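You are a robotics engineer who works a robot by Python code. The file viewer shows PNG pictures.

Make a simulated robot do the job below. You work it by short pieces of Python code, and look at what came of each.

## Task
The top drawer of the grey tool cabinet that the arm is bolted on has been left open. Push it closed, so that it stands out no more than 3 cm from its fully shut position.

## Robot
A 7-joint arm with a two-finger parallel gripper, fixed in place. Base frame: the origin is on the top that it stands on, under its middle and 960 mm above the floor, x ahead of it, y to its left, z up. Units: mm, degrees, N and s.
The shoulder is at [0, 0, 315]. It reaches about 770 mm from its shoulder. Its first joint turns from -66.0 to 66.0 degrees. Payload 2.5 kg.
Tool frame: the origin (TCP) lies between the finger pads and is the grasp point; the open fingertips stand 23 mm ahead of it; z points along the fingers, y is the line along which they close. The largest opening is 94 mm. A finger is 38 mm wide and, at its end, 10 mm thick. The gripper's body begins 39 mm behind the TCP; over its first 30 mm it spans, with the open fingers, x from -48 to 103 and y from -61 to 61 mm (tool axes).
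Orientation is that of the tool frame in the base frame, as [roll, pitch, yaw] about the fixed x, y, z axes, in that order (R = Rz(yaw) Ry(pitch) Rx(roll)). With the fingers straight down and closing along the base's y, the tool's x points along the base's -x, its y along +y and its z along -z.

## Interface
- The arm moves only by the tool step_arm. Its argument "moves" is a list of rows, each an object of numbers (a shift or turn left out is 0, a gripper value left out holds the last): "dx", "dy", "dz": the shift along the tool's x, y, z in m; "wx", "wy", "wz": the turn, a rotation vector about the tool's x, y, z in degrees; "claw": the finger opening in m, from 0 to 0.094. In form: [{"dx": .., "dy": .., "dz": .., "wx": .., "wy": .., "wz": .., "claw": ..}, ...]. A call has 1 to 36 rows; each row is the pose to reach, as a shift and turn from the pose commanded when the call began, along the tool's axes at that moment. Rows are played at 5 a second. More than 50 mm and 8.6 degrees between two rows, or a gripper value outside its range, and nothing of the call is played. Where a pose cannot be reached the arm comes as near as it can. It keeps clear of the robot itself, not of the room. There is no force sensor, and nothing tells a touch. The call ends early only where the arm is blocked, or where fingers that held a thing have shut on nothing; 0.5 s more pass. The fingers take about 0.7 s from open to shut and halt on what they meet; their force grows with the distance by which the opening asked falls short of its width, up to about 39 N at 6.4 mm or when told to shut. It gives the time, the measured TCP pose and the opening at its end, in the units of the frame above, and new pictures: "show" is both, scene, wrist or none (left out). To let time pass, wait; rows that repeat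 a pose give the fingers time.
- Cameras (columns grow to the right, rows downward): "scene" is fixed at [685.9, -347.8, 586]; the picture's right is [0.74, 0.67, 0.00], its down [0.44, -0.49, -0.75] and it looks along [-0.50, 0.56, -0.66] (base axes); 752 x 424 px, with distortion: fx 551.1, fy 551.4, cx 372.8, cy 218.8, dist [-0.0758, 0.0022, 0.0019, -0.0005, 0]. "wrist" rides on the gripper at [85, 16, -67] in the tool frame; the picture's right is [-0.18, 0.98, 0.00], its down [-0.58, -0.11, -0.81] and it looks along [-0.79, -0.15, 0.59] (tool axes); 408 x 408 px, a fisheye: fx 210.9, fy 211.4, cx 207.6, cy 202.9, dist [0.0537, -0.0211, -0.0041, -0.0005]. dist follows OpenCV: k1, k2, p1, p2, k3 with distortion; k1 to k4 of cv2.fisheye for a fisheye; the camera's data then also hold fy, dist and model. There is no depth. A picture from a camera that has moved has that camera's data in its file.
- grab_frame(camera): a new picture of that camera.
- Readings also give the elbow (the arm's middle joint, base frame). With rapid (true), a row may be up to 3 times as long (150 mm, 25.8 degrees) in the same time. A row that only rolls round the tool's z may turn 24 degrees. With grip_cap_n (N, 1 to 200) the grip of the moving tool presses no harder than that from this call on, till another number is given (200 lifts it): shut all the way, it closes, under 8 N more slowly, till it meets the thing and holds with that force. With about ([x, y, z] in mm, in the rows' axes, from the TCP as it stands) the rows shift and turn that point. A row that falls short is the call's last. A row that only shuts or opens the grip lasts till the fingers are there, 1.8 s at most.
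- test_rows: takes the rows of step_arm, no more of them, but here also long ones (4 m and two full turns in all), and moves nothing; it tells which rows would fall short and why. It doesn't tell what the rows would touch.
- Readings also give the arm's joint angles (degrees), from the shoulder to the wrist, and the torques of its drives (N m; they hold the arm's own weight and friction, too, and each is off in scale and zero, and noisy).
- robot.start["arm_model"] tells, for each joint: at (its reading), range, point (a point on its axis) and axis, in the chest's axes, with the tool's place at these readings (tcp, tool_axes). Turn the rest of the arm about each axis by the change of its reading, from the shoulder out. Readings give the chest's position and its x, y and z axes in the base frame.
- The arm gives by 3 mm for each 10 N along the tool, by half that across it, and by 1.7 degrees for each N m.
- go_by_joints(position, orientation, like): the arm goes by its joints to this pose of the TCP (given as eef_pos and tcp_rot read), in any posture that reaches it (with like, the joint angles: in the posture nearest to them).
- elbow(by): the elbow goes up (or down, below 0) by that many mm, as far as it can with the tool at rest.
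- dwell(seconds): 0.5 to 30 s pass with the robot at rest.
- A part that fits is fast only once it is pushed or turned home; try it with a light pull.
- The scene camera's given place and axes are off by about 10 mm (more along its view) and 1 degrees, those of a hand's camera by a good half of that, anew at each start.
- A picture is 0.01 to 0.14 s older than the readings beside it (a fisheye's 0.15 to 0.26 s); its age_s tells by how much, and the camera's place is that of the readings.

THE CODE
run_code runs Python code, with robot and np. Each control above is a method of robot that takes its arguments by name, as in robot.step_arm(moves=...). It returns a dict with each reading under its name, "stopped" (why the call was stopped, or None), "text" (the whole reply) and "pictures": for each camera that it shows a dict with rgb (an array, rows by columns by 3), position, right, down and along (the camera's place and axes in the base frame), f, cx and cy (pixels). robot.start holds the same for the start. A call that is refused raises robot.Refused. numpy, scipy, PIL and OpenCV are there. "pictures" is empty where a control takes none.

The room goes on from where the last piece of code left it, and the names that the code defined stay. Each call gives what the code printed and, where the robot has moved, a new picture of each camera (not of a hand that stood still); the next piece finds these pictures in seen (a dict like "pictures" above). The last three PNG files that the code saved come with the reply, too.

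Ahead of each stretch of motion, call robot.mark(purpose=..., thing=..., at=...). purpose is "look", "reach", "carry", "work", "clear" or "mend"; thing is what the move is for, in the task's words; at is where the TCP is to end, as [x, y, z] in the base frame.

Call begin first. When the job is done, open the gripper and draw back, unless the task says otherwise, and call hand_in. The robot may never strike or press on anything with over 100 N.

Request:
begin()

```text
The code runs in /workdir/runs/start0.
clock: 0.0
eef_pos: [353.4, -170.4, 148.6]
tcp_rot: [-180.0, 0.1, 180.0]
gripper_width: 94.1
joint angles: [26.8, 34.7, 1.4, 109.2, -1.3, 36.1, -24.6]
joint torques: [0.18, -9.53, -0.03, -3.8, -0.02, 0.08, -0.03]
elbow: [172.4, -87.3, 546.6]
chest position: [0.8, -0.1, 315.3]
chest axes: [[1.0, 0.0, 0.0], [0.0, 1.0, 0.0], [0.0, 0.0, 1.0]]
at 0 s; pictures: scene, wrist
```

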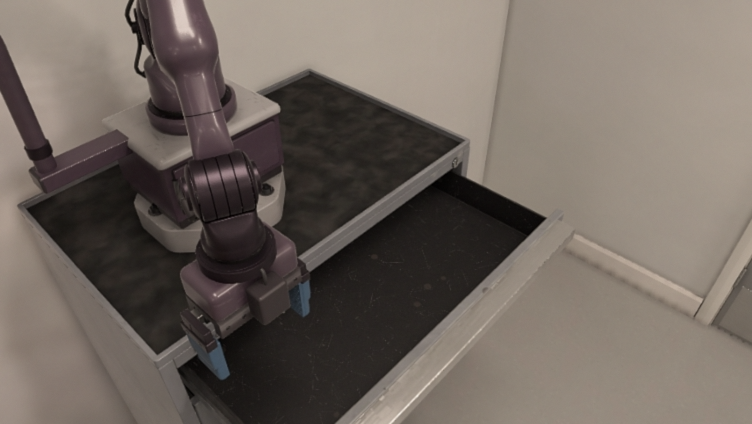

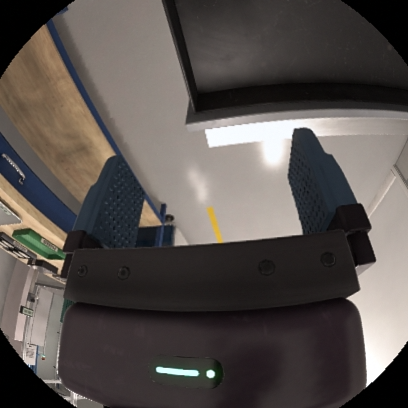

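```python
from PIL import Image
import cv2
s=robot.start
print({k:v for k,v in s.items() if k not in('pictures',)})
for n,p in s['pictures'].items():
    print(n,{k:v for k,v in p.items() if k!='rgb'})
    im=Image.fromarray(p['rgb']); im=im.resize((im.width*(2 if n=='scene' else 3),im.height*(2 if n=='scene' else 3)),Image.LANCZOS)
    a=(255*(np.array(im)/255.)**0.7).astype(np.uint8)
    Image.fromarray(a).save(n+'.png')
```

```text
{'stopped': None, 'text': 'clock: 0.0\neef_pos: [353.4, -170.4, 148.6]\ntcp_rot: [-180.0, 0.1, 180.0]\ngripper_width: 94.1\njoint angles: [26.8, 34.7, 1.4, 109.2, -1.3, 36.1, -24.6]\njoint torques: [0.18, -9.53, -0.03, -3.8, -0.02, 0.08, -0.03]\nelbow: [172.4, -87.3, 546.6]\nchest position: [0.8, -0.1, 315.3]\nchest axes: [[1.0, 0.0, 0.0], [0.0, 1.0, 0.0], [0.0, 0.0, 1.0]]', 'clock': 0.0, 'eef_pos': [353.4, -170.4, 148.6], 'tcp_rot': [-180.0, 0.1, 180.0], 'gripper_width': 94.1, 'joint angles': [26.8, 34.7, 1.4, 109.2, -1.3, 36.1, -24.6], 'joint torques': [0.18, -9.53, -0.03, -3.8, -0.02, 0.08, -0.03], 'elbow': [172.4, -87.3, 546.6], 'chest position': [0.8, -0.1, 315.3], 'chest axes': [[1.0, 0.0, 0.0], [0.0, 1.0, 0.0], [0.0, 0.0, 1.0]], 'arm_model': {'at': [26.81, 34.7, 1.36, 109.24, -1.31, 36.07, -24.64], 'range': [[-64.0, 64.0], [-84.0, 118.0], [-147.0, 147.0], [2.0, 147.0], [-164.0, 164.0], [-115.0, 115.0], [-172.0, 172.0]], 'point': [[0.0, 0.0, -115.0], [0.0, 0.0, 0.0], [45.7, -23.1, 74.0], [172.8, -86.6, 231.1], [244.0, -119.9, 169.6], [353.2, -170.0, 4.7], [353.2, -170.0, -59.3]], 'axis': [[0.0, 0.0, -1.0], [0.451, 0.8925, 0.0], [0.5081, -0.2568, 0.8221], [0.4335, 0.901, 0.0135], [0.5352, -0.2454, -0.8083], [0.4169, 0.909, 0.0], [0.0, 0.0, -1.0]], 'slides': [False, False, False, False, False, False, False], 'tcp': [353.2, -170.0, -166.3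], 'tool_axes': [[-1.0, 0.0, 0.0], [0.0, 1.0, 0.0], [0.0, 0.0, -1.0]]}}
scene {'position': array([ 685.9, -347.8,  586. ]), 'right': array([0.7426, 0.6697, 0.    ]), 'down': array([ 0.4425, -0.4906, -0.7507]), 'along': array([-0.5028,  0.5575, -0.6607]), 'f': 551.1, 'cx': 372.8, 'cy': 218.8, 'fy': 551.4, 'dist': array([-0.0758,  0.0022,  0.0019, -0.0005,  0.    ]), 'model': 'radial', 'age_s': 0.039}
wrist {'position': array([ 268.5, -154.6,  214.3]), 'right': array([ 1.838e-01,  9.830e-01, -7.000e-04]), 'down': array([ 0.5813, -0.1081,  0.8065]), 'along': array([ 0.7927, -0.1486, -0.5912]), 'f': 210.9, 'cx': 207.6, 'cy': 202.9, 'fy': 211.4, 'dist': array([ 0.0537, -0.0211, -0.0041, -0.0005]), 'model': 'fisheye', 'age_s': 0.177}
at 0 s; pictures: scene.png, wrist.png
```

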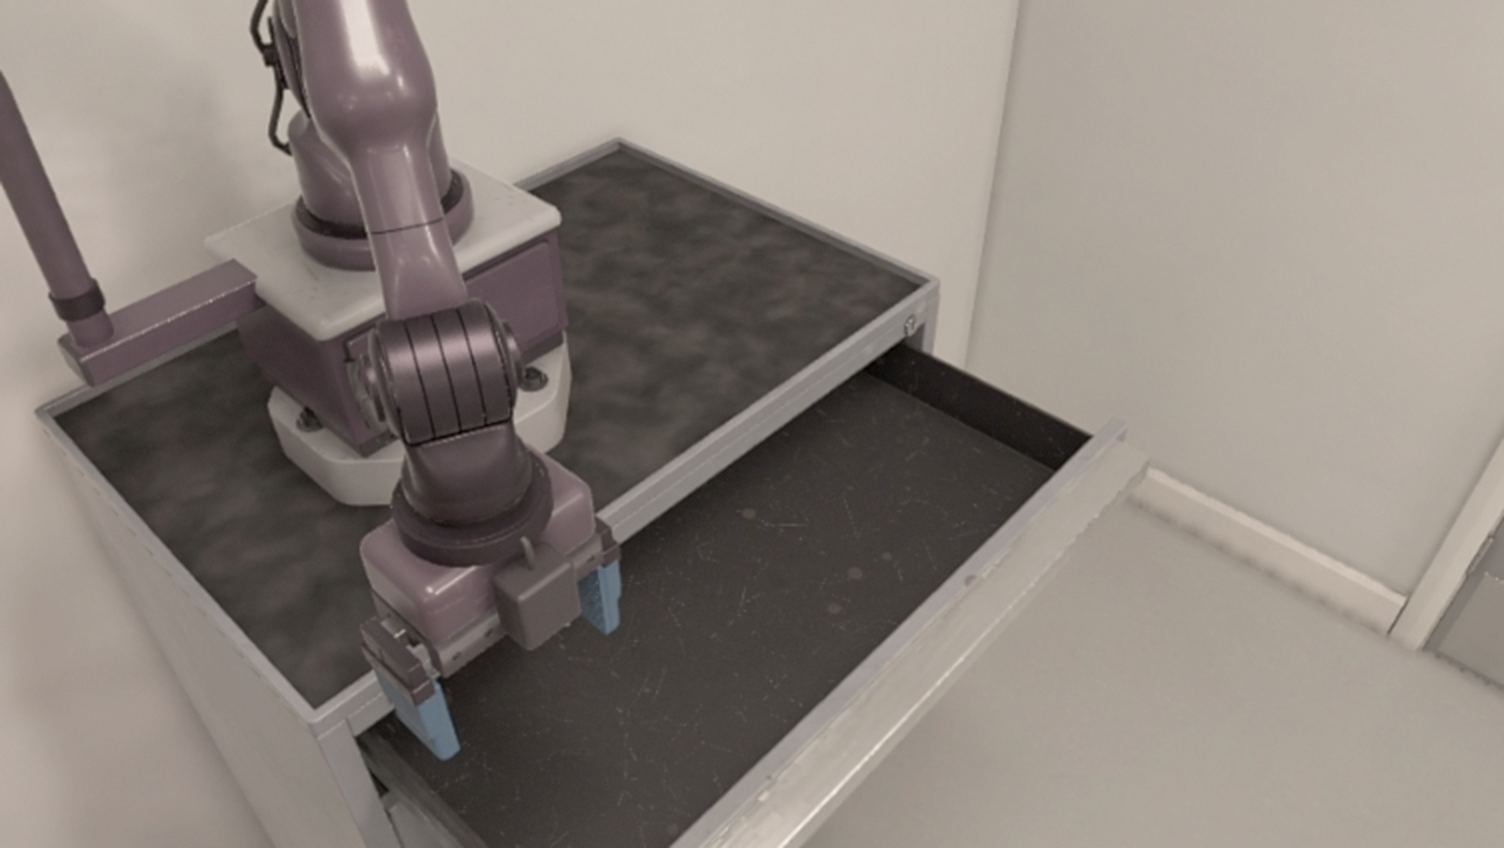

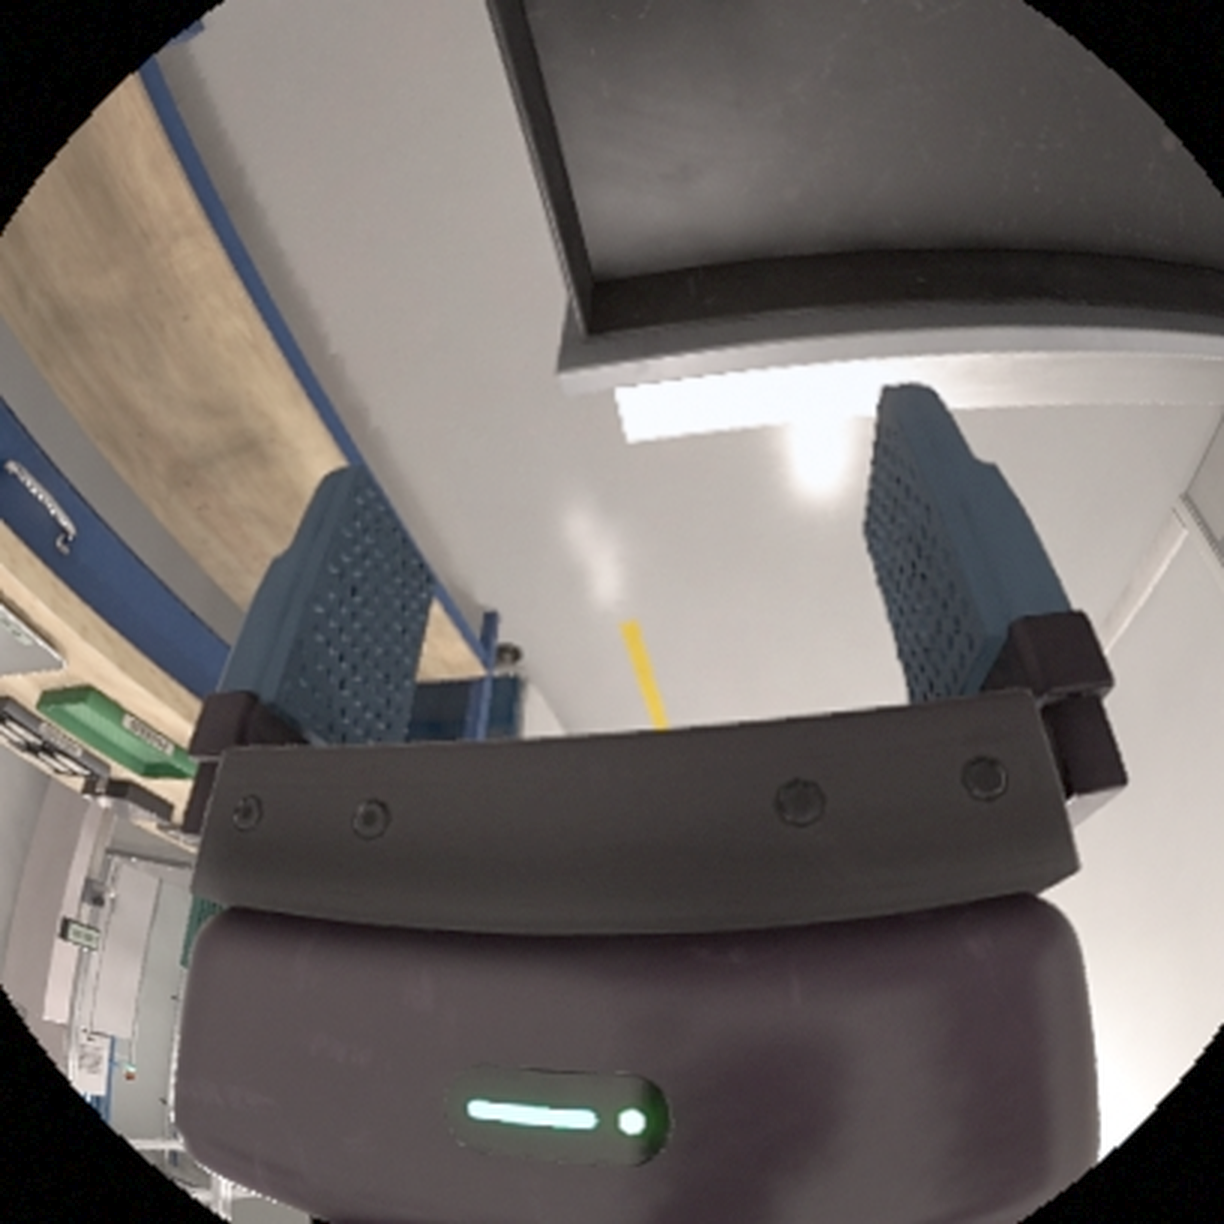

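```python
def ray(p,u,v):
    K=np.array([[p['f'],0,p['cx']],[0,p['fy'],p['cy']],[0,0,1.]])
    pt=np.array([[[u,v]]],float)
    if p['model']=='fisheye': x,y=cv2.fisheye.undistortPoints(pt,K,np.array(p['dist']))[0,0]
    else: x,y=cv2.undistortPoints(pt,K,np.array(p['dist']))[0,0]
    d=x*np.array(p['right'])+y*np.array(p['down'])+np.array(p['along'])
    return np.array(p['position']),d/np.linalg.norm(d)
def hit(p,u,v,val,ax=2):
    o,d=ray(p,u,v); return (o+d*(val-o[ax])/d[ax]).round(1)
def proj(p,P):
    P=np.atleast_2d(np.array(P,float))-p['position']
    c=np.stack([P@p['right'],P@p['down'],P@p['along']],1)
    K=np.array([[p['f'],0,p['cx']],[0,p['fy'],p['cy']],[0,0,1.]])
    if p['model']=='fisheye': r=cv2.fisheye.projectPoints(c[None],np.zeros(3),np.zeros(3),K,np.array(p['dist']))[0]
    else: r=cv2.projectPoints(c,np.zeros(3),np.zeros(3),K,np.array(p['dist']))[0]
    return r.reshape(-1,2)
S=s['pictures']['scene'];W=s['pictures']['wrist']
for n,(u,v) in dict(FR=(316,722),FL=(937,283),BL=(619,139),BR=(38,412)).items():
    print(n,[hit(S,u/2-.25,v/2-.25,z) for z in (0,10)])
def crop(p,box,k,name,g=0.7):
    im=Image.fromarray(p['rgb']).crop(box); im=im.resize((im.width*k,im.height*k),Image.BICUBIC)
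    Image.fromarray((255*(np.array(im)/255.)**g).astype(np.uint8)).save(name)
crop(S,(420,120,600,280),7,'a.png')
crop(S,(130,310,430,424),5,'b.png')
crop(W,(160,70,300,170),9,'c.png',1.2)
for z in (-20,-30,-40,-50,-60,-70,-80):
    print(z,'scene front top', hit(S,1115/2,420/2,z),hit(S,1127/2,425/2,z),hit(S,672/2,846/2,z),'wrist',hit(W,558/3,374/3,z),hit(W,1000/3,322/3,z), 'handle',hit(S,1149/2,458/2,z),hit(S,790/2,846/2,z),hit(W,628/3,442/3,z),hit(W,1100/3,404/3,z))
```

```text
FR [array([ 219.7, -235.6,    0. ]), array([ 227.7, -237.5,   10. ])]
FL [array([225. , 437.7,   0. ]), array([232.9, 424.3,  10. ])]
BL [array([-227.8,  442.1,    0. ]), array([-212.2,  428.6,   10. ])]
BR [array([-233.6, -233.3,    0. ]), array([-217.9, -235.2,   10. ])]
-20 scene front top [444.  392.4 -20. ] [454.9 393.4 -20. ] [ 436.4 -135.9  -20. ] wrist [ 410.9 -209.6  -20. ] [407.  -14.9 -20. ] handle [488.4 367.5 -20. ] [488.  -89.2 -20. ] [ 453.8 -186.9  -20. ] [454.9  56.3 -20. ]
-30 scene front top [440.  404.6 -30. ] [451.1 405.6 -30. ] [ 432.3 -132.4  -30. ] wrist [ 417. -212.  -30.] [412.9  -8.9 -30. ] handle [485.1 379.4 -30. ] [484.8 -85.  -30. ] [ 461.7 -188.3  -30. ] [462.8  65.3 -30. ]
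-40 scene front top [436.  416.8 -40. ] [447.3 417.9 -40. ] [ 428.2 -128.9  -40. ] wrist [ 423.  -214.3  -40. ] [418.8  -3.  -40. ] handle [481.8 391.2 -40. ] [481.5 -80.7 -40. ] [ 469.6 -189.7  -40. ] [470.8  74.3 -40. ]
-50 scene front top [432. 429. -50.] [443.4 430.1 -50. ] [ 424.  -125.4  -50. ] wrist [ 429.1 -216.7  -50. ] [424.8   3.  -50. ] handle [478.6 403.  -50. ] [478.2 -76.4 -50. ] [ 477.5 -191.1  -50. ] [478.8  83.3 -50. ]
-60 scene front top [428.1 441.3 -60. ] [439.6 442.3 -60. ] [ 419.9 -121.9  -60. ] wrist [ 435.2 -219.   -60. ] [430.7   9.  -60. ] handle [475.3 414.8 -60. ] [475.  -72.2 -60. ] [ 485.4 -192.4  -60. ] [486.7  92.3 -60. ]
-70 scene front top [424.1 453.5 -70. ] [435.8 454.6 -70. ] [ 415.8 -118.4  -70. ] wrist [ 441.3 -221.3  -70. ] [436.6  14.9 -70. ] handle [472.1 426.6 -70. ] [471.7 -67.9 -70. ] [ 493.3 -193.8  -70. ] [494.7 101.3 -70. ]
-80 scene front top [420.1 465.7 -80. ] [432.  466.8 -80. ] [ 411.7 -114.9  -80. ] wrist [ 447.3 -223.7  -80. ] [442.5  20.9 -80. ] handle [468.8 438.4 -80. ] [468.5 -63.6 -80. ] [ 501.2 -195.2  -80. ] [502.6 110.3 -80. ]
at 0 s; pictures: a.png, b.png, c.png
```

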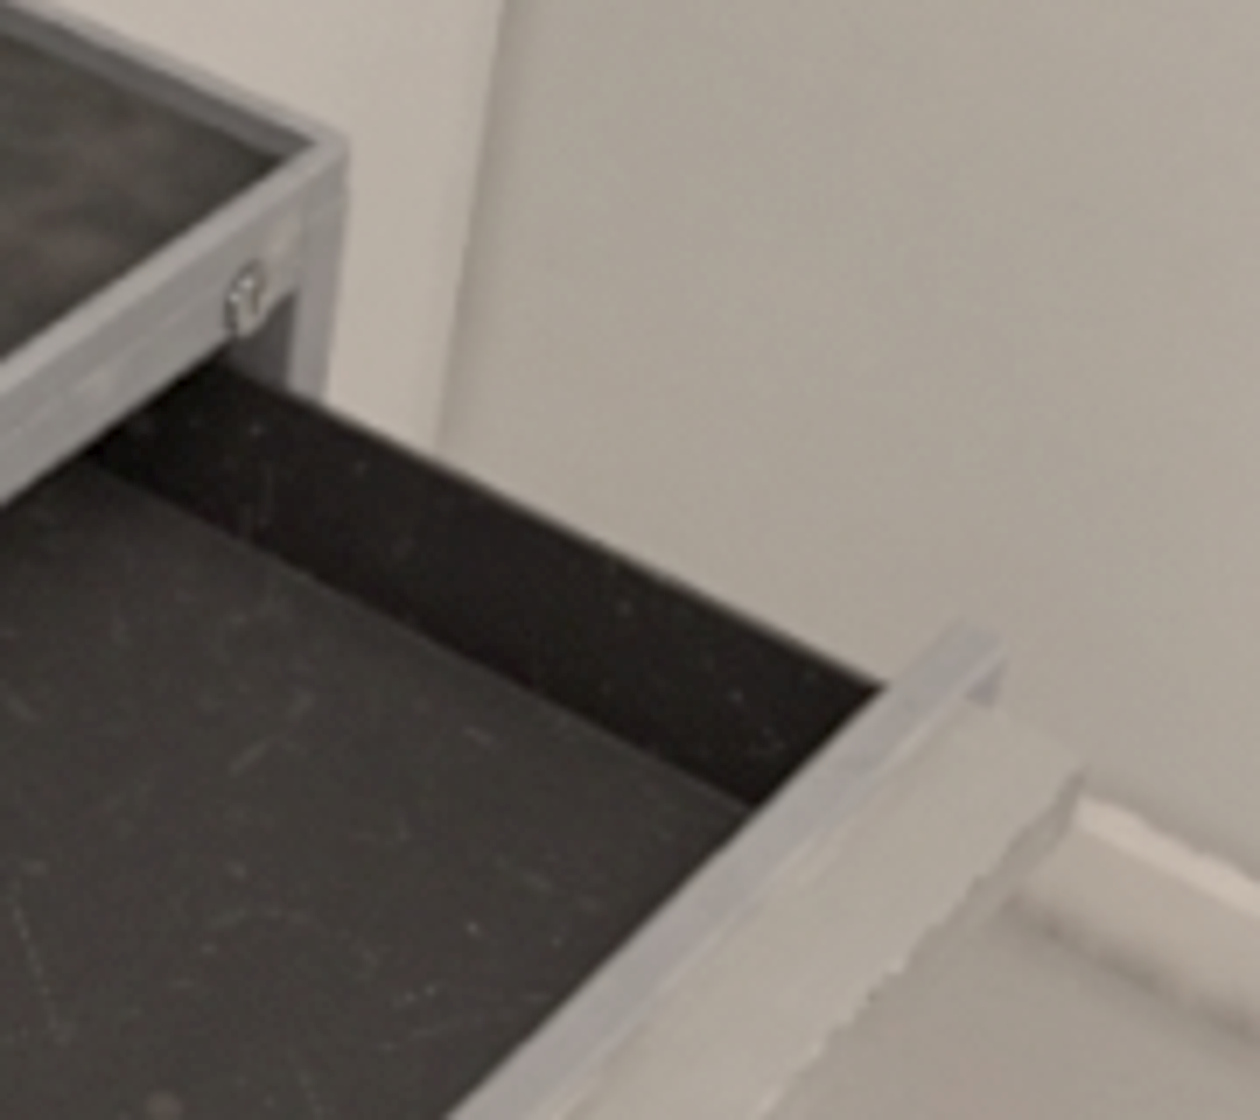

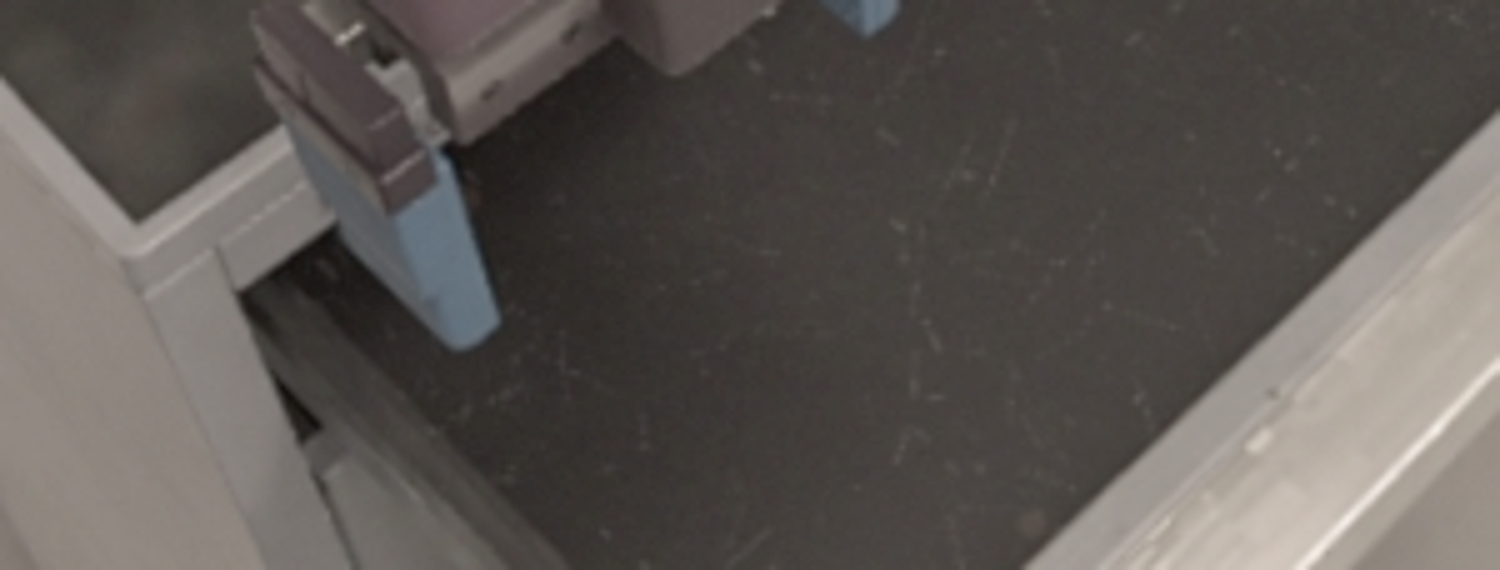

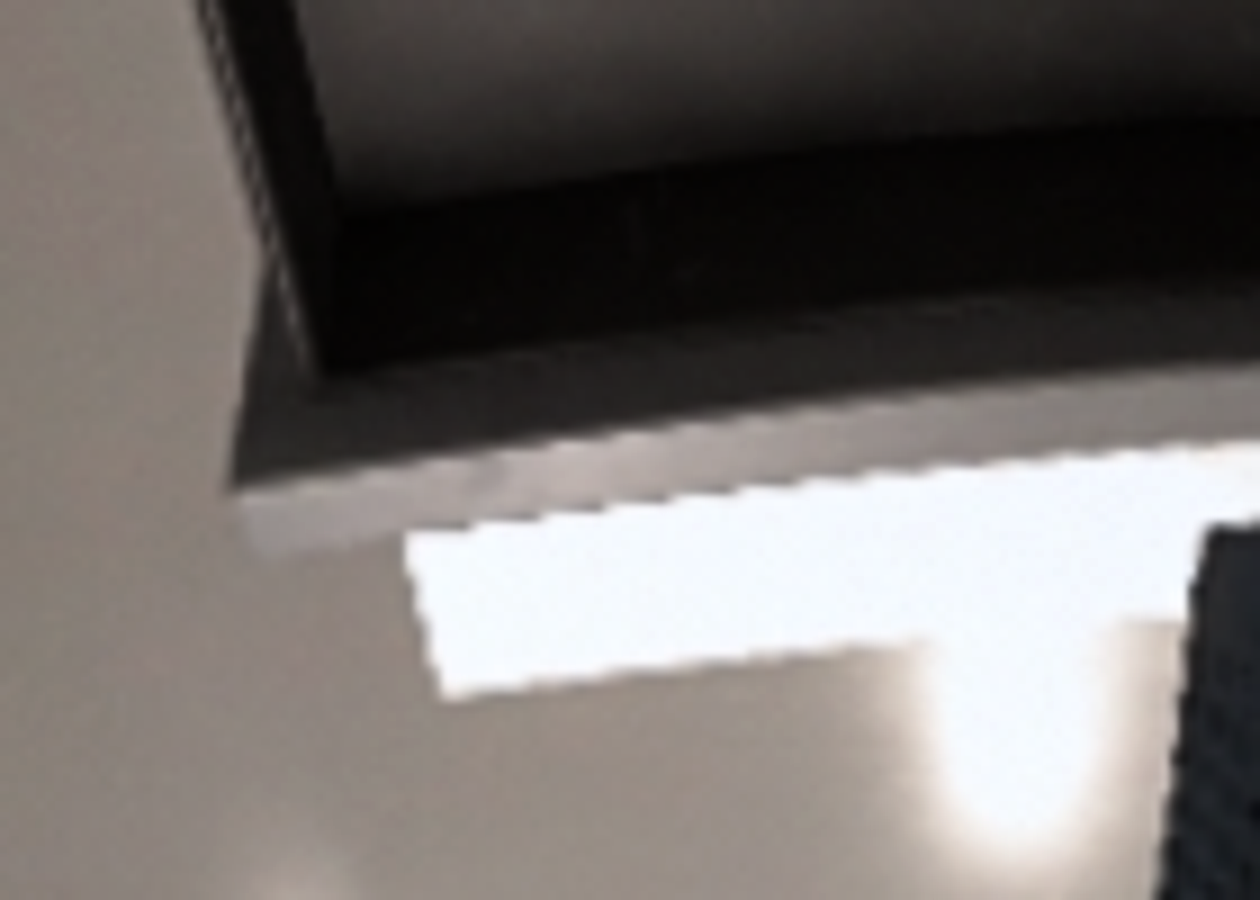

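```python
from scipy.spatial.transform import Rotation as Ro
def Rof(rpy): return Ro.from_euler('xyz',rpy,degrees=True).as_matrix()
def Rtilt(a):
    a=np.radians(a); return np.array([[-np.cos(a),0,np.sin(a)],[0,1,0],[-np.sin(a),0,-np.cos(a)]]).T
def overlay(p,polys,box,k,name,g=0.7):
    im=Image.fromarray(p['rgb']).crop(box); im=im.resize((im.width*k,im.height*k),Image.BICUBIC)
    a=(255*(np.array(im)/255.)**g).astype(np.uint8).copy()
    for poly in polys:
        poly=np.array(poly,float)
        pts=np.concatenate([np.linspace(poly[i],poly[i+1],20) for i in range(len(poly)-1)])
        q=((proj(p,pts)+.5-np.array(box[:2]))*k).astype(np.int32)
        cv2.polylines(a,[q],False,(255,0,0),1,cv2.LINE_AA)
    Image.fromarray(a).save(name)
def fingers(r):
    P=np.array(r['eef_pos']);R=Rof(r['tcp_rot']);w=r['gripper_width']/2
    out=[]
    for sg in(1,-1):
        for y in (w,w+10):
            out.append([P+R@np.array(v) for v in [(19,sg*y,-30),(19,sg*y,23),(-19,sg*y,23),(-19,sg*y,-30)]])
    return out
overlay(S,fingers(s),(160,250,340,400),7,'a.png')
overlay(W,fingers(s),(0,60,408,300),3,'b.png')
print('lip',hit(S,420+1083/7-.5,120+765/7-.5,478,0),hit(S,420+1074/7-.5,120+832/7-.5,478,0))
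print('front frame',[hit(S,420+u/7-.5,120+v/7-.5,228,0) for u,v in[(348,140),(345,185),(298,292)]])
print('front frame R',[hit(S,130+u/5-.5,310+v/5-.5,223,0) for u,v in[(128,262),(147,298),(236,292),(305,450)]])
cmdP=np.array(s['eef_pos']);cmdR=Rof(s['tcp_rot'])
def rows(path):
    out=[]
    for P,R,c in path:
        d=cmdR.T@(np.array(P)-cmdP)/1000; w=Ro.from_matrix(cmdR.T@R).as_rotvec(degrees=True)
        r=dict(dx=d[0],dy=d[1],dz=d[2],wx=w[0],wy=w[1],wz=w[2])
        if c is not None:r['claw']=c
        out.append({k:float(v) for k,v in r.items()})
    return out
for a in (0,5,10):
    print(a,robot.test_rows(moves=rows([((522,90,20),Rtilt(a),None),((522,90,-42),Rtilt(a),None),((400,90,-48),Rtilt(20),None),((290,90,-52),Rtilt(30),None),((360,90,60),Rtilt(20),None)]))['text'])
```

```text
lip [478.  403.  -49.9] [478.  414.  -80.4]
front frame [array([228. , 435.4,   6.4]), array([228. , 437. ,  -9.1]), array([228. , 419.3, -35.9])]
front frame R [array([ 223. , -239.9,    5.4]), array([ 223. , -239.4,  -11. ]), array([ 223. , -218.4,  -31.4]), array([ 223. , -218.1, -110.3])]
0 every row is in reach
5 every row is in reach
10 every row is in reach
at 0 s; pictures: scene, wrist, a.png, b.png
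```

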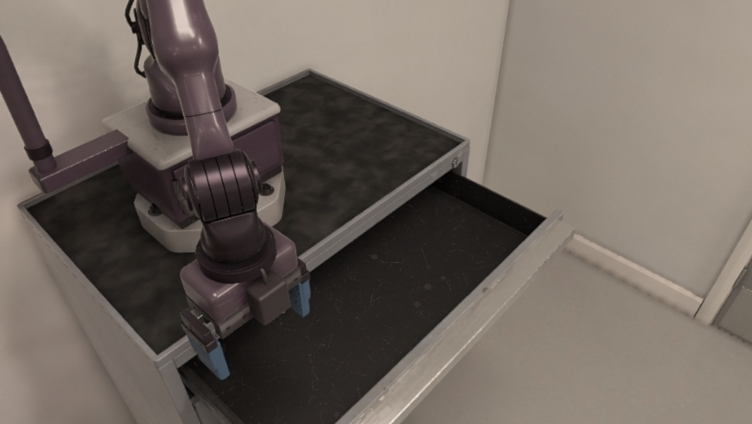

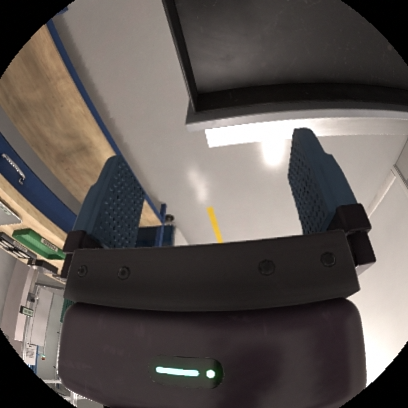

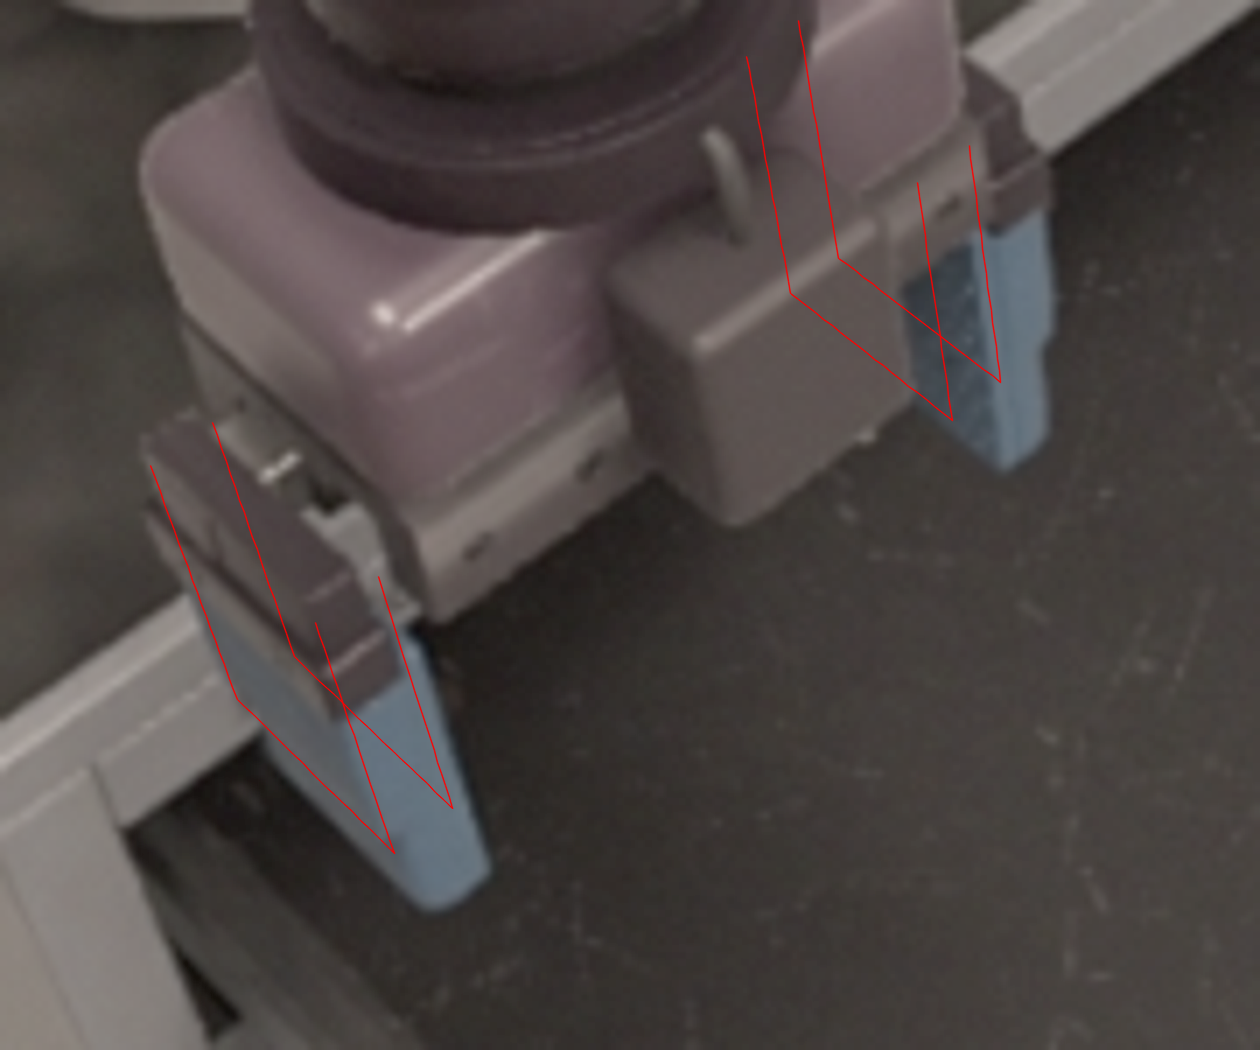

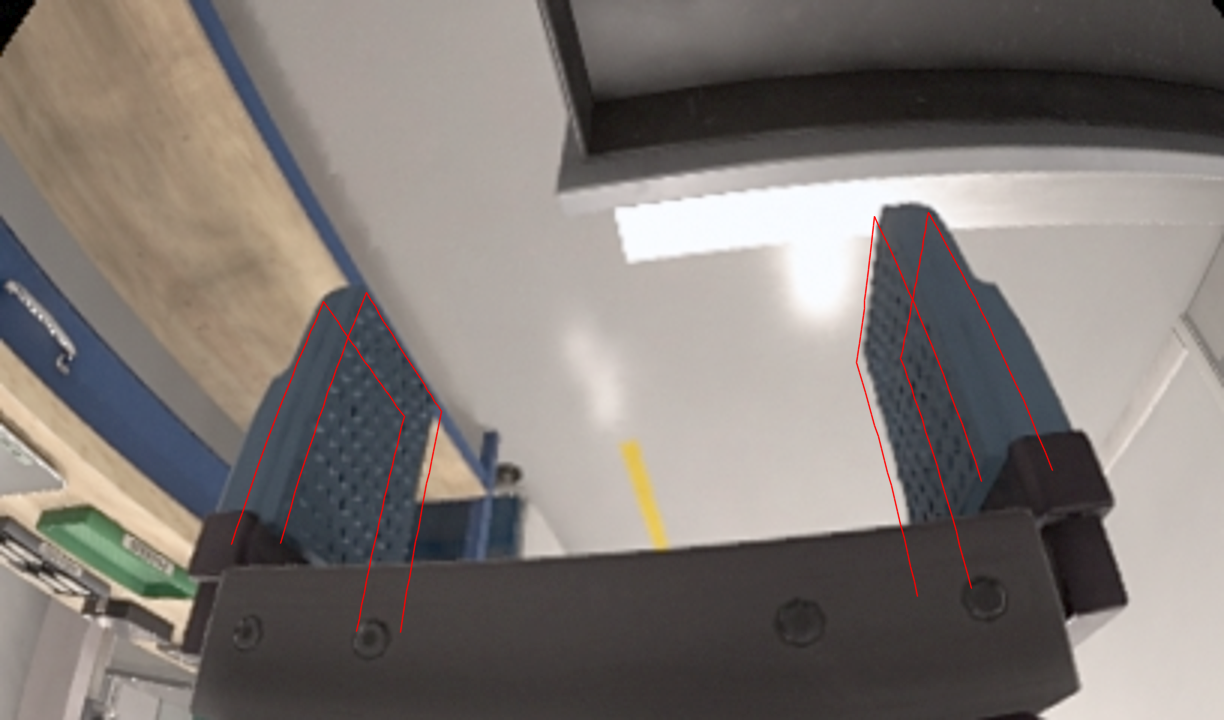

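```python
from scipy.spatial.transform import Slerp
def go(path,show='both'):
    global cmdP,cmdR
    r=robot.step_arm(moves=rows(path),show=show)
    cmdP=np.array(path[-1][0],float);cmdR=path[-1][1]
    print(r['text']);return r
def ease(n):
    t=np.arange(1,n+1)/n; return t*t*(3-2*t)
P0=cmdP.copy();P2=np.array([518,95,12.]);P1=np.array([505,75,120.])
sl=Slerp([0,1],Ro.from_matrix([cmdR,Rtilt(8)]))
path=[((1-t)**2*P0+2*t*(1-t)*P1+t*t*P2,sl(t).as_matrix(),0.0) for t in ease(15)]
print(np.linalg.norm(np.diff([P0]+[p[0] for p in path],axis=0),axis=1).round())
robot.mark(purpose='reach',thing='top drawer',at=[518,95,12])
r1=go(path)
S1=r1['pictures']['scene'];W1=r1['pictures']['wrist']
overlay(S1,fingers(r1),(380,160,600,380),5,'a.png')
overlay(W1,fingers(r1),(0,0,408,300),3,'b.png',1)
```

```text
[ 7. 20. 30. 36. 39. 40. 38. 34. 30. 25. 20. 16. 12.  8.  3.]
clock: 3.4
eef_pos: [516.6, 95.1, 12.6]
tcp_rot: [179.8, -7.8, 179.7]
gripper_width: 0.0
joint angles: [-9.2, 78.3, 1.6, 50.7, -0.2, 58.6, 10.0]
joint torques: [0.05, -13.62, 0.06, -4.52, 0.02, 0.21, 0.01]
elbow: [296.8, 45.6, 351.7]
joints allow a turn about the tool's z of: [180.0, -200.0]
chest position: [0.8, -0.1, 315.3]
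chest axes: [[1.0, 0.0, 0.0], [0.0, 1.0, 0.0], [0.0, 0.0, 1.0]]
at 3 s; pictures: scene, wrist, a.png, b.png
```

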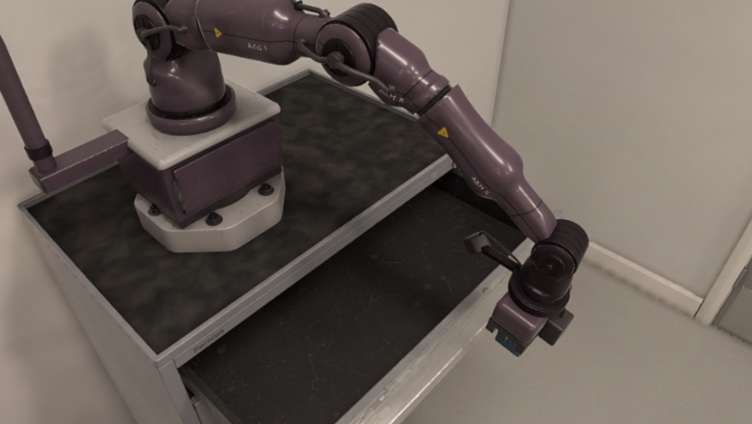

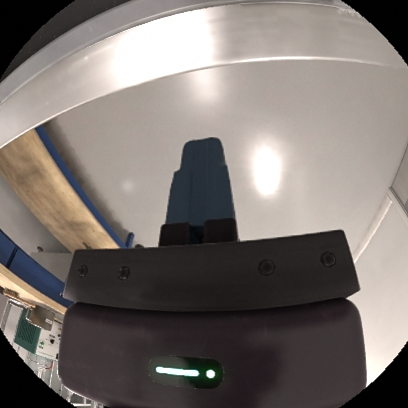

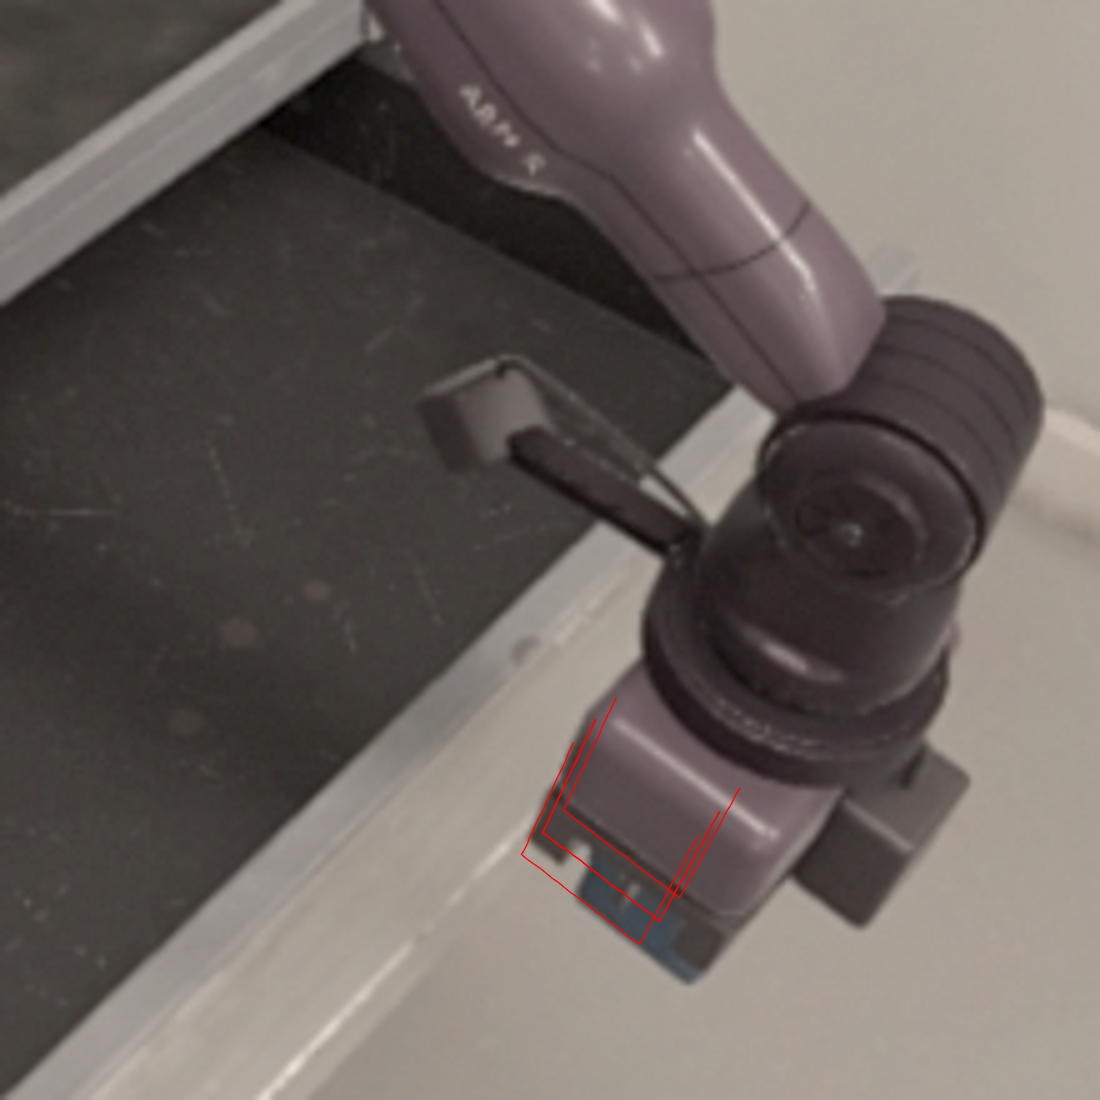

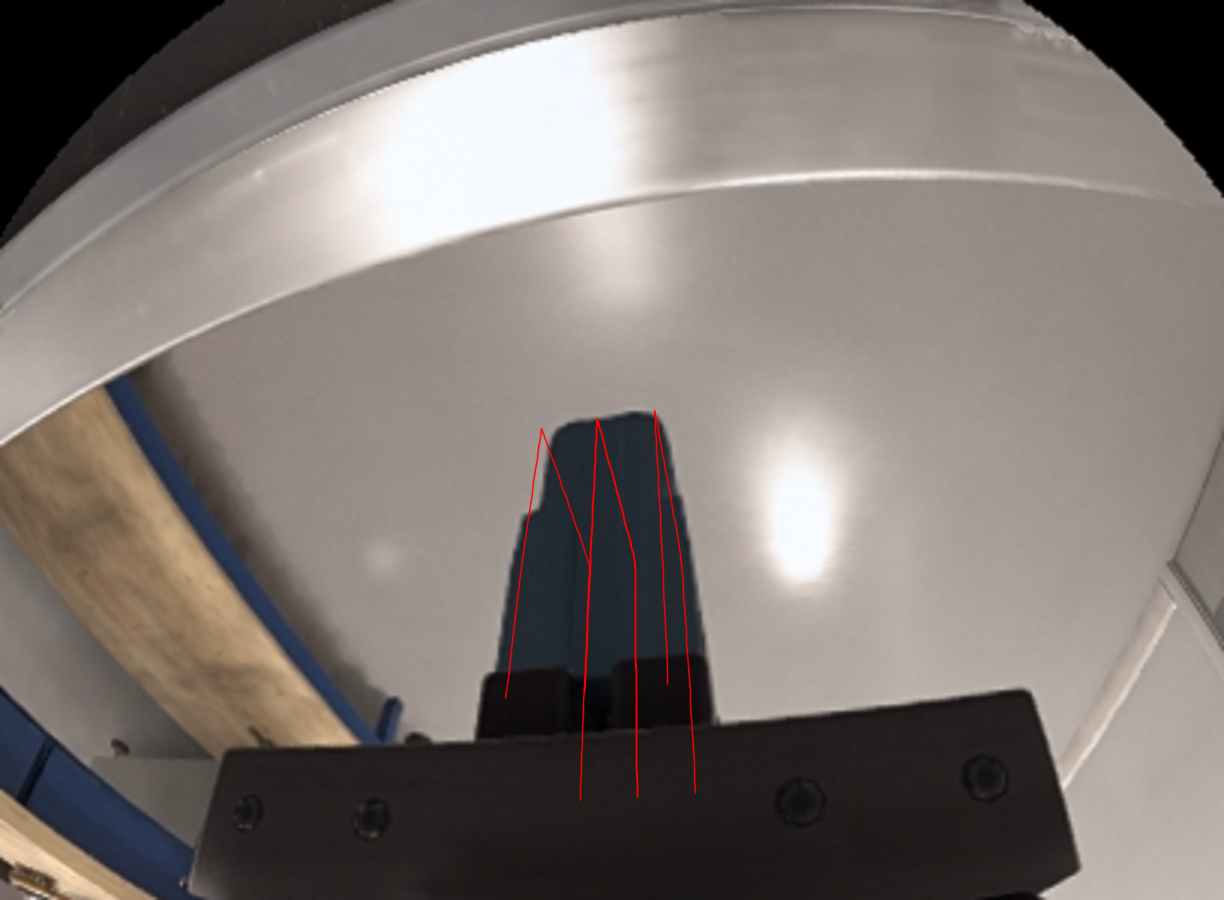

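```python
from scipy.optimize import least_squares
def tp(r,v): return np.array(r['eef_pos'])+Rof(r['tcp_rot'])@np.array(v)
obs=[(tp(s,(-19,47,23)),(160+1003/7-.5,250+474/7-.5)),(tp(s,(-19,-47,23)),(160+493/7-.5,250+875/7-.5)),(tp(s,(-19,-57,23)),(160+432/7-.5,250+920/7-.5)),(tp(s,(19,-57,23)),(160+270/7-.5,250+765/7-.5)),(tp(r1,(-19,-10,23)),(380+690/5-.5,160+987/5-.5)),(tp(r1,(19,-10,23)),(380+574/5-.5,160+900/5-.5))]
def adj(p,x):
    q=dict(p);R=Ro.from_rotvec(x[3:6],degrees=True).as_matrix()
    q['position']=p['position']+x[:3]
    for k in('right','down','along'):q[k]=R@p[k]
    return q
def hit2(p,u,v,val,ax=2):
    o,d=ray(p,u,v); return (o+d*(val-o[ax])/d[ax])
cs=[(130+128/5-.5,310+262/5-.5),(420+348/7-.5,120+140/7-.5),(619/2-.5,137/2-.5),(35/2-.5,412/2-.5)]
def res(x):
    q=adj(S,x);e=[(proj(q,P)[0]-uv)/0.8 for P,uv in obs]
    c=[hit2(q,*uv,10) for uv in cs]
    return np.concatenate(e+[x[:3]/8,x[3:6]/0.8,np.array([c[0][0]-c[1][0],c[2][0]-c[3][0],c[1][1]-c[2][1],c[0][1]-c[3][1]])/3])
f=least_squares(res,np.zeros(6),diff_step=None);print(f.x.round(2),f.fun.round(1))
Sc=adj(S,f.x)
print([hit(Sc,*uv,10) for uv in cs])
for z in (-25,-30,-35,-40,-45,-50,-55,-60):
    print(z,'W1',[hit(W1,u/3-.5,v/3-.5,z)[0] for u,v in[(200,338),(600,210),(900,182)]],'W0',hit(W,628/3-.5,442/3-.5,z)[0],hit(W,1100/3-.5,404/3-.5,z)[0],'S',hit(Sc,420+1083/7-.5,120+765/7-.5,z)[0],hit(Sc,380+330/5-.5,160+1025/5-.5,z)[0])
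print('lip',[hit(Sc,380+u/5-.5,160+v/5-.5,467,0) for u,v in[(330,1025),(330,1068)]],hit(Sc,420+1074/7-.5,120+832/7-.5,467,0))
crop(S1,(140,320,260,424),9,'a.png')
crop(S1,(350,320,480,424),9,'b.png',1.5)
```

```text
[-10.69   7.29  -3.86  -0.08   0.32   0.56] [-0.3  0.7 -0.2  0.2  0.1  0.5  0.5 -0.6  0.3  0.1 -0.6 -1.3 -1.3  0.9
 -0.5 -0.1  0.4  0.7  0.6 -0.5 -0.3  0.1]
[array([ 213., -239.,   10.]), array([211.3, 429.3,  10. ]), array([-239. ,  430.3,   10. ]), array([-237.5, -239.3,   10. ])]
-25 W1 [np.float64(463.4), np.float64(462.8), np.float64(463.3)] W0 456.7 457.9 S 466.3 465.7
-30 W1 [np.float64(464.2), np.float64(463.6), np.float64(464.2)] W0 460.6 461.8 S 464.6 464.0
-35 W1 [np.float64(465.1), np.float64(464.5), np.float64(465.1)] W0 464.5 465.8 S 462.9 462.2
-40 W1 [np.float64(466.0), np.float64(465.3), np.float64(466.0)] W0 468.5 469.7 S 461.1 460.5
-45 W1 [np.float64(466.9), np.float64(466.2), np.float64(466.8)] W0 472.4 473.7 S 459.4 458.8
-50 W1 [np.float64(467.8), np.float64(467.1), np.float64(467.7)] W0 476.3 477.6 S 457.7 457.1
-55 W1 [np.float64(468.6), np.float64(467.9), np.float64(468.6)] W0 480.3 481.6 S 456.0 455.3
-60 W1 [np.float64(469.5), np.float64(468.8), np.float64(469.5)] W0 484.2 485.6 S 454.3 453.6
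lip [array([467. ,  19. , -21.2]), array([467. ,  22.3, -44.6])] [467.  380.8 -51.2]
at 3 s; pictures: a.png, b.png
```

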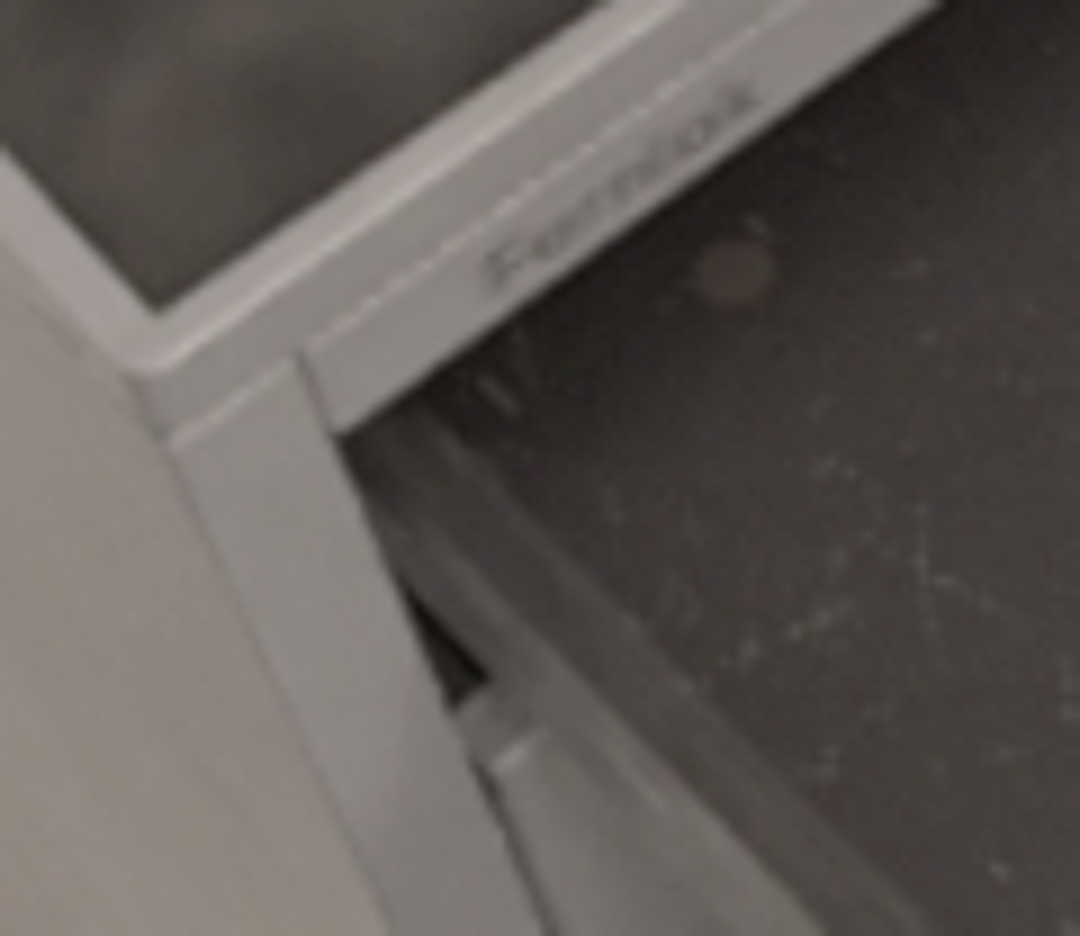

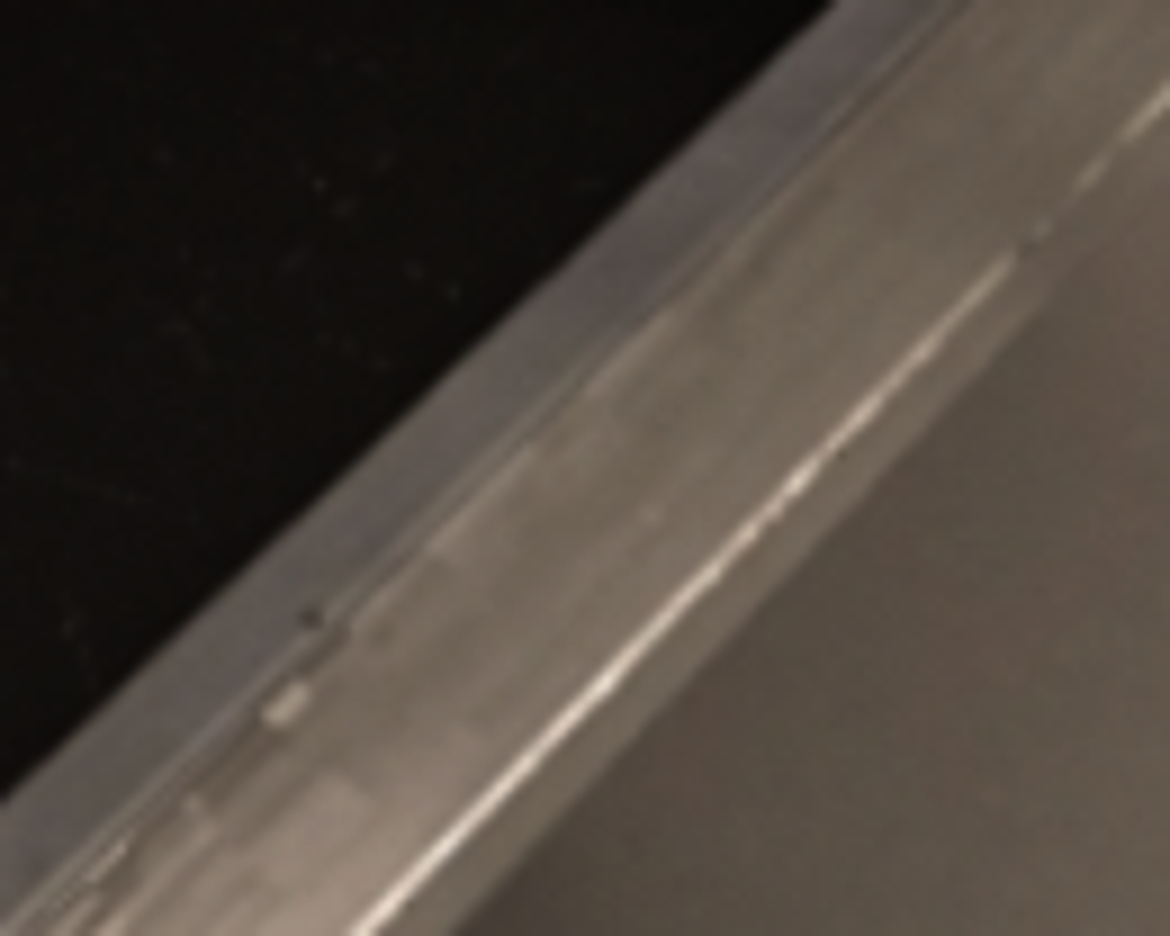

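```python
for z in(-22,-26,-30):
    print(z,'front outer top edge',hit(Sc,420+1005/7-.5,120+645/7-.5,z),hit(Sc,350+650/9-.5,320+305/9-.5,z),hit(W1,400/3-.5,72/3-.5,z),hit(W,160+262/9-.5,70+560/9-.5,z))
print('2nd drawer top corner',hit(Sc,140+450/9-.5,320+712/9-.5,212,0),hit(Sc,140+337/9-.5,320+437/9-.5,212,0))
tip=np.array([19,0,23.])
def pose(x,z,a,c=None):
    R=Rtilt(a);return (np.array([x,95,z])-R@tip,R,c)
c0=cmdP+cmdR@tip;print(c0)
path=[pose(x,z,8) for x,z in[(496,-12),(495,-22),(492,-33),(486,-42),(478,-46),(470,-46),(463,-46),(455,-46)]]
xs=[445,433,419,405,391,377,363,349,335,321,308,296,286,278,271,266,262,259]
path+=[pose(x,-46,8+10*(455-x)/(455-259)) for x in xs]
print(robot.test_rows(moves=rows(path))['text'],path[-1][0],path[5][0])
```

```text
-22 front outer top edge [432.6 397.1 -22. ] [433.4  12.3 -22. ] [430.2  75.6 -22. ] [ 423.7 -209.5  -22. ]
-26 front outer top edge [431. 402. -26.] [431.8  14.6 -26. ] [429.8  74.3 -26. ] [ 426.3 -210.4  -26. ]
-30 front outer top edge [429.4 406.9 -30. ] [430.2  17.  -30. ] [429.3  73.  -30. ] [ 428.9 -211.3  -30. ]
2nd drawer top corner [ 212.  -218.3 -101.4] [ 212.  -217.5  -27.7]
[495.98392537  95.          -8.13187666]
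every row is in reach [284.17746468  95.         -29.99702302] [492.01607463  95.         -25.86812334]
at 3 s; pictures: scene, wrist
```

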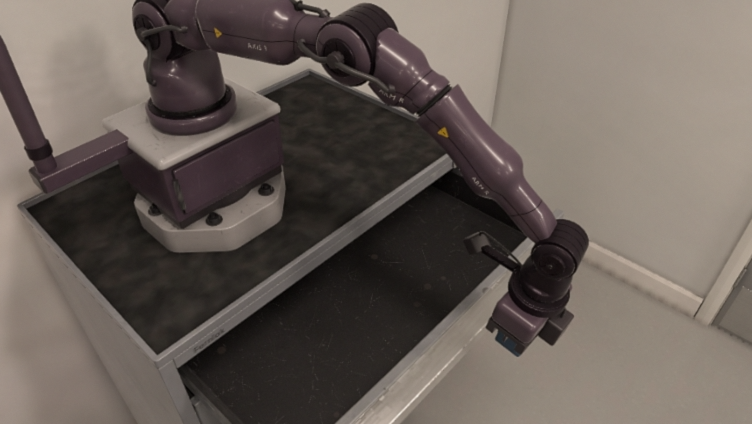

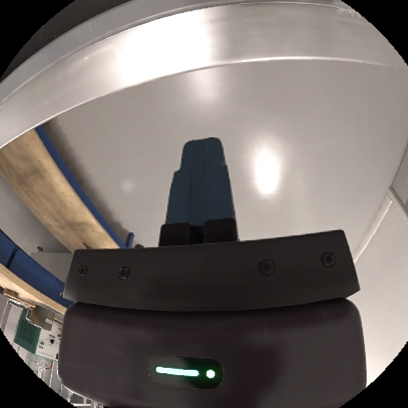

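```python
robot.mark(purpose='reach',thing='top drawer',at=path[5][0].round().tolist())
r2=go(path[:6],show='none')
if r2['stopped'] is None and np.linalg.norm(np.array(r2['eef_pos'])-cmdP)<4:
    robot.mark(purpose='work',thing='top drawer',at=path[-1][0].round().tolist())
    r3=go(path[6:])
    S3=r3['pictures']['scene'];W3=r3['pictures']['wrist']
    crop(S3,(130,100,530,424),3,'a.png')
```

```text
clock: 5.1
eef_pos: [490.3, 96.9, -26.2]
tcp_rot: [179.8, -7.7, 179.7]
gripper_width: 0.0
joint angles: [-9.7, 78.9, 1.6, 58.5, -0.1, 50.2, 10.4]
joint torques: [0.08, -13.73, 0.21, -3.92, -0.02, 0.16, 0.0]
elbow: [296.2, 52.7, 346.4]
joints allow a turn about the tool's z of: [180.0, -200.0]
chest position: [0.8, -0.1, 315.3]
chest axes: [[1.0, 0.0, 0.0], [0.0, 1.0, 0.0], [0.0, 0.0, 1.0]]
clock: 9.3
eef_pos: [282.1, 94.4, -30.2]
tcp_rot: [180.0, -18.3, 180.0]
gripper_width: 0.0
joint angles: [-12.0, 63.4, 4.1, 108.5, 1.9, 26.0, 12.6]
joint torques: [-0.03, -9.65, 0.56, -1.13, 0.06, 0.3, 0.01]
elbow: [274.9, 62.4, 425.8]
joints allow a turn about the tool's z of: [210.0, -240.0]
chest position: [0.8, -0.1, 315.3]
chest axes: [[1.0, 0.0, 0.0], [0.0, 1.0, 0.0], [0.0, 0.0, 1.0]]
at 9 s; pictures: scene, wrist, a.png
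```

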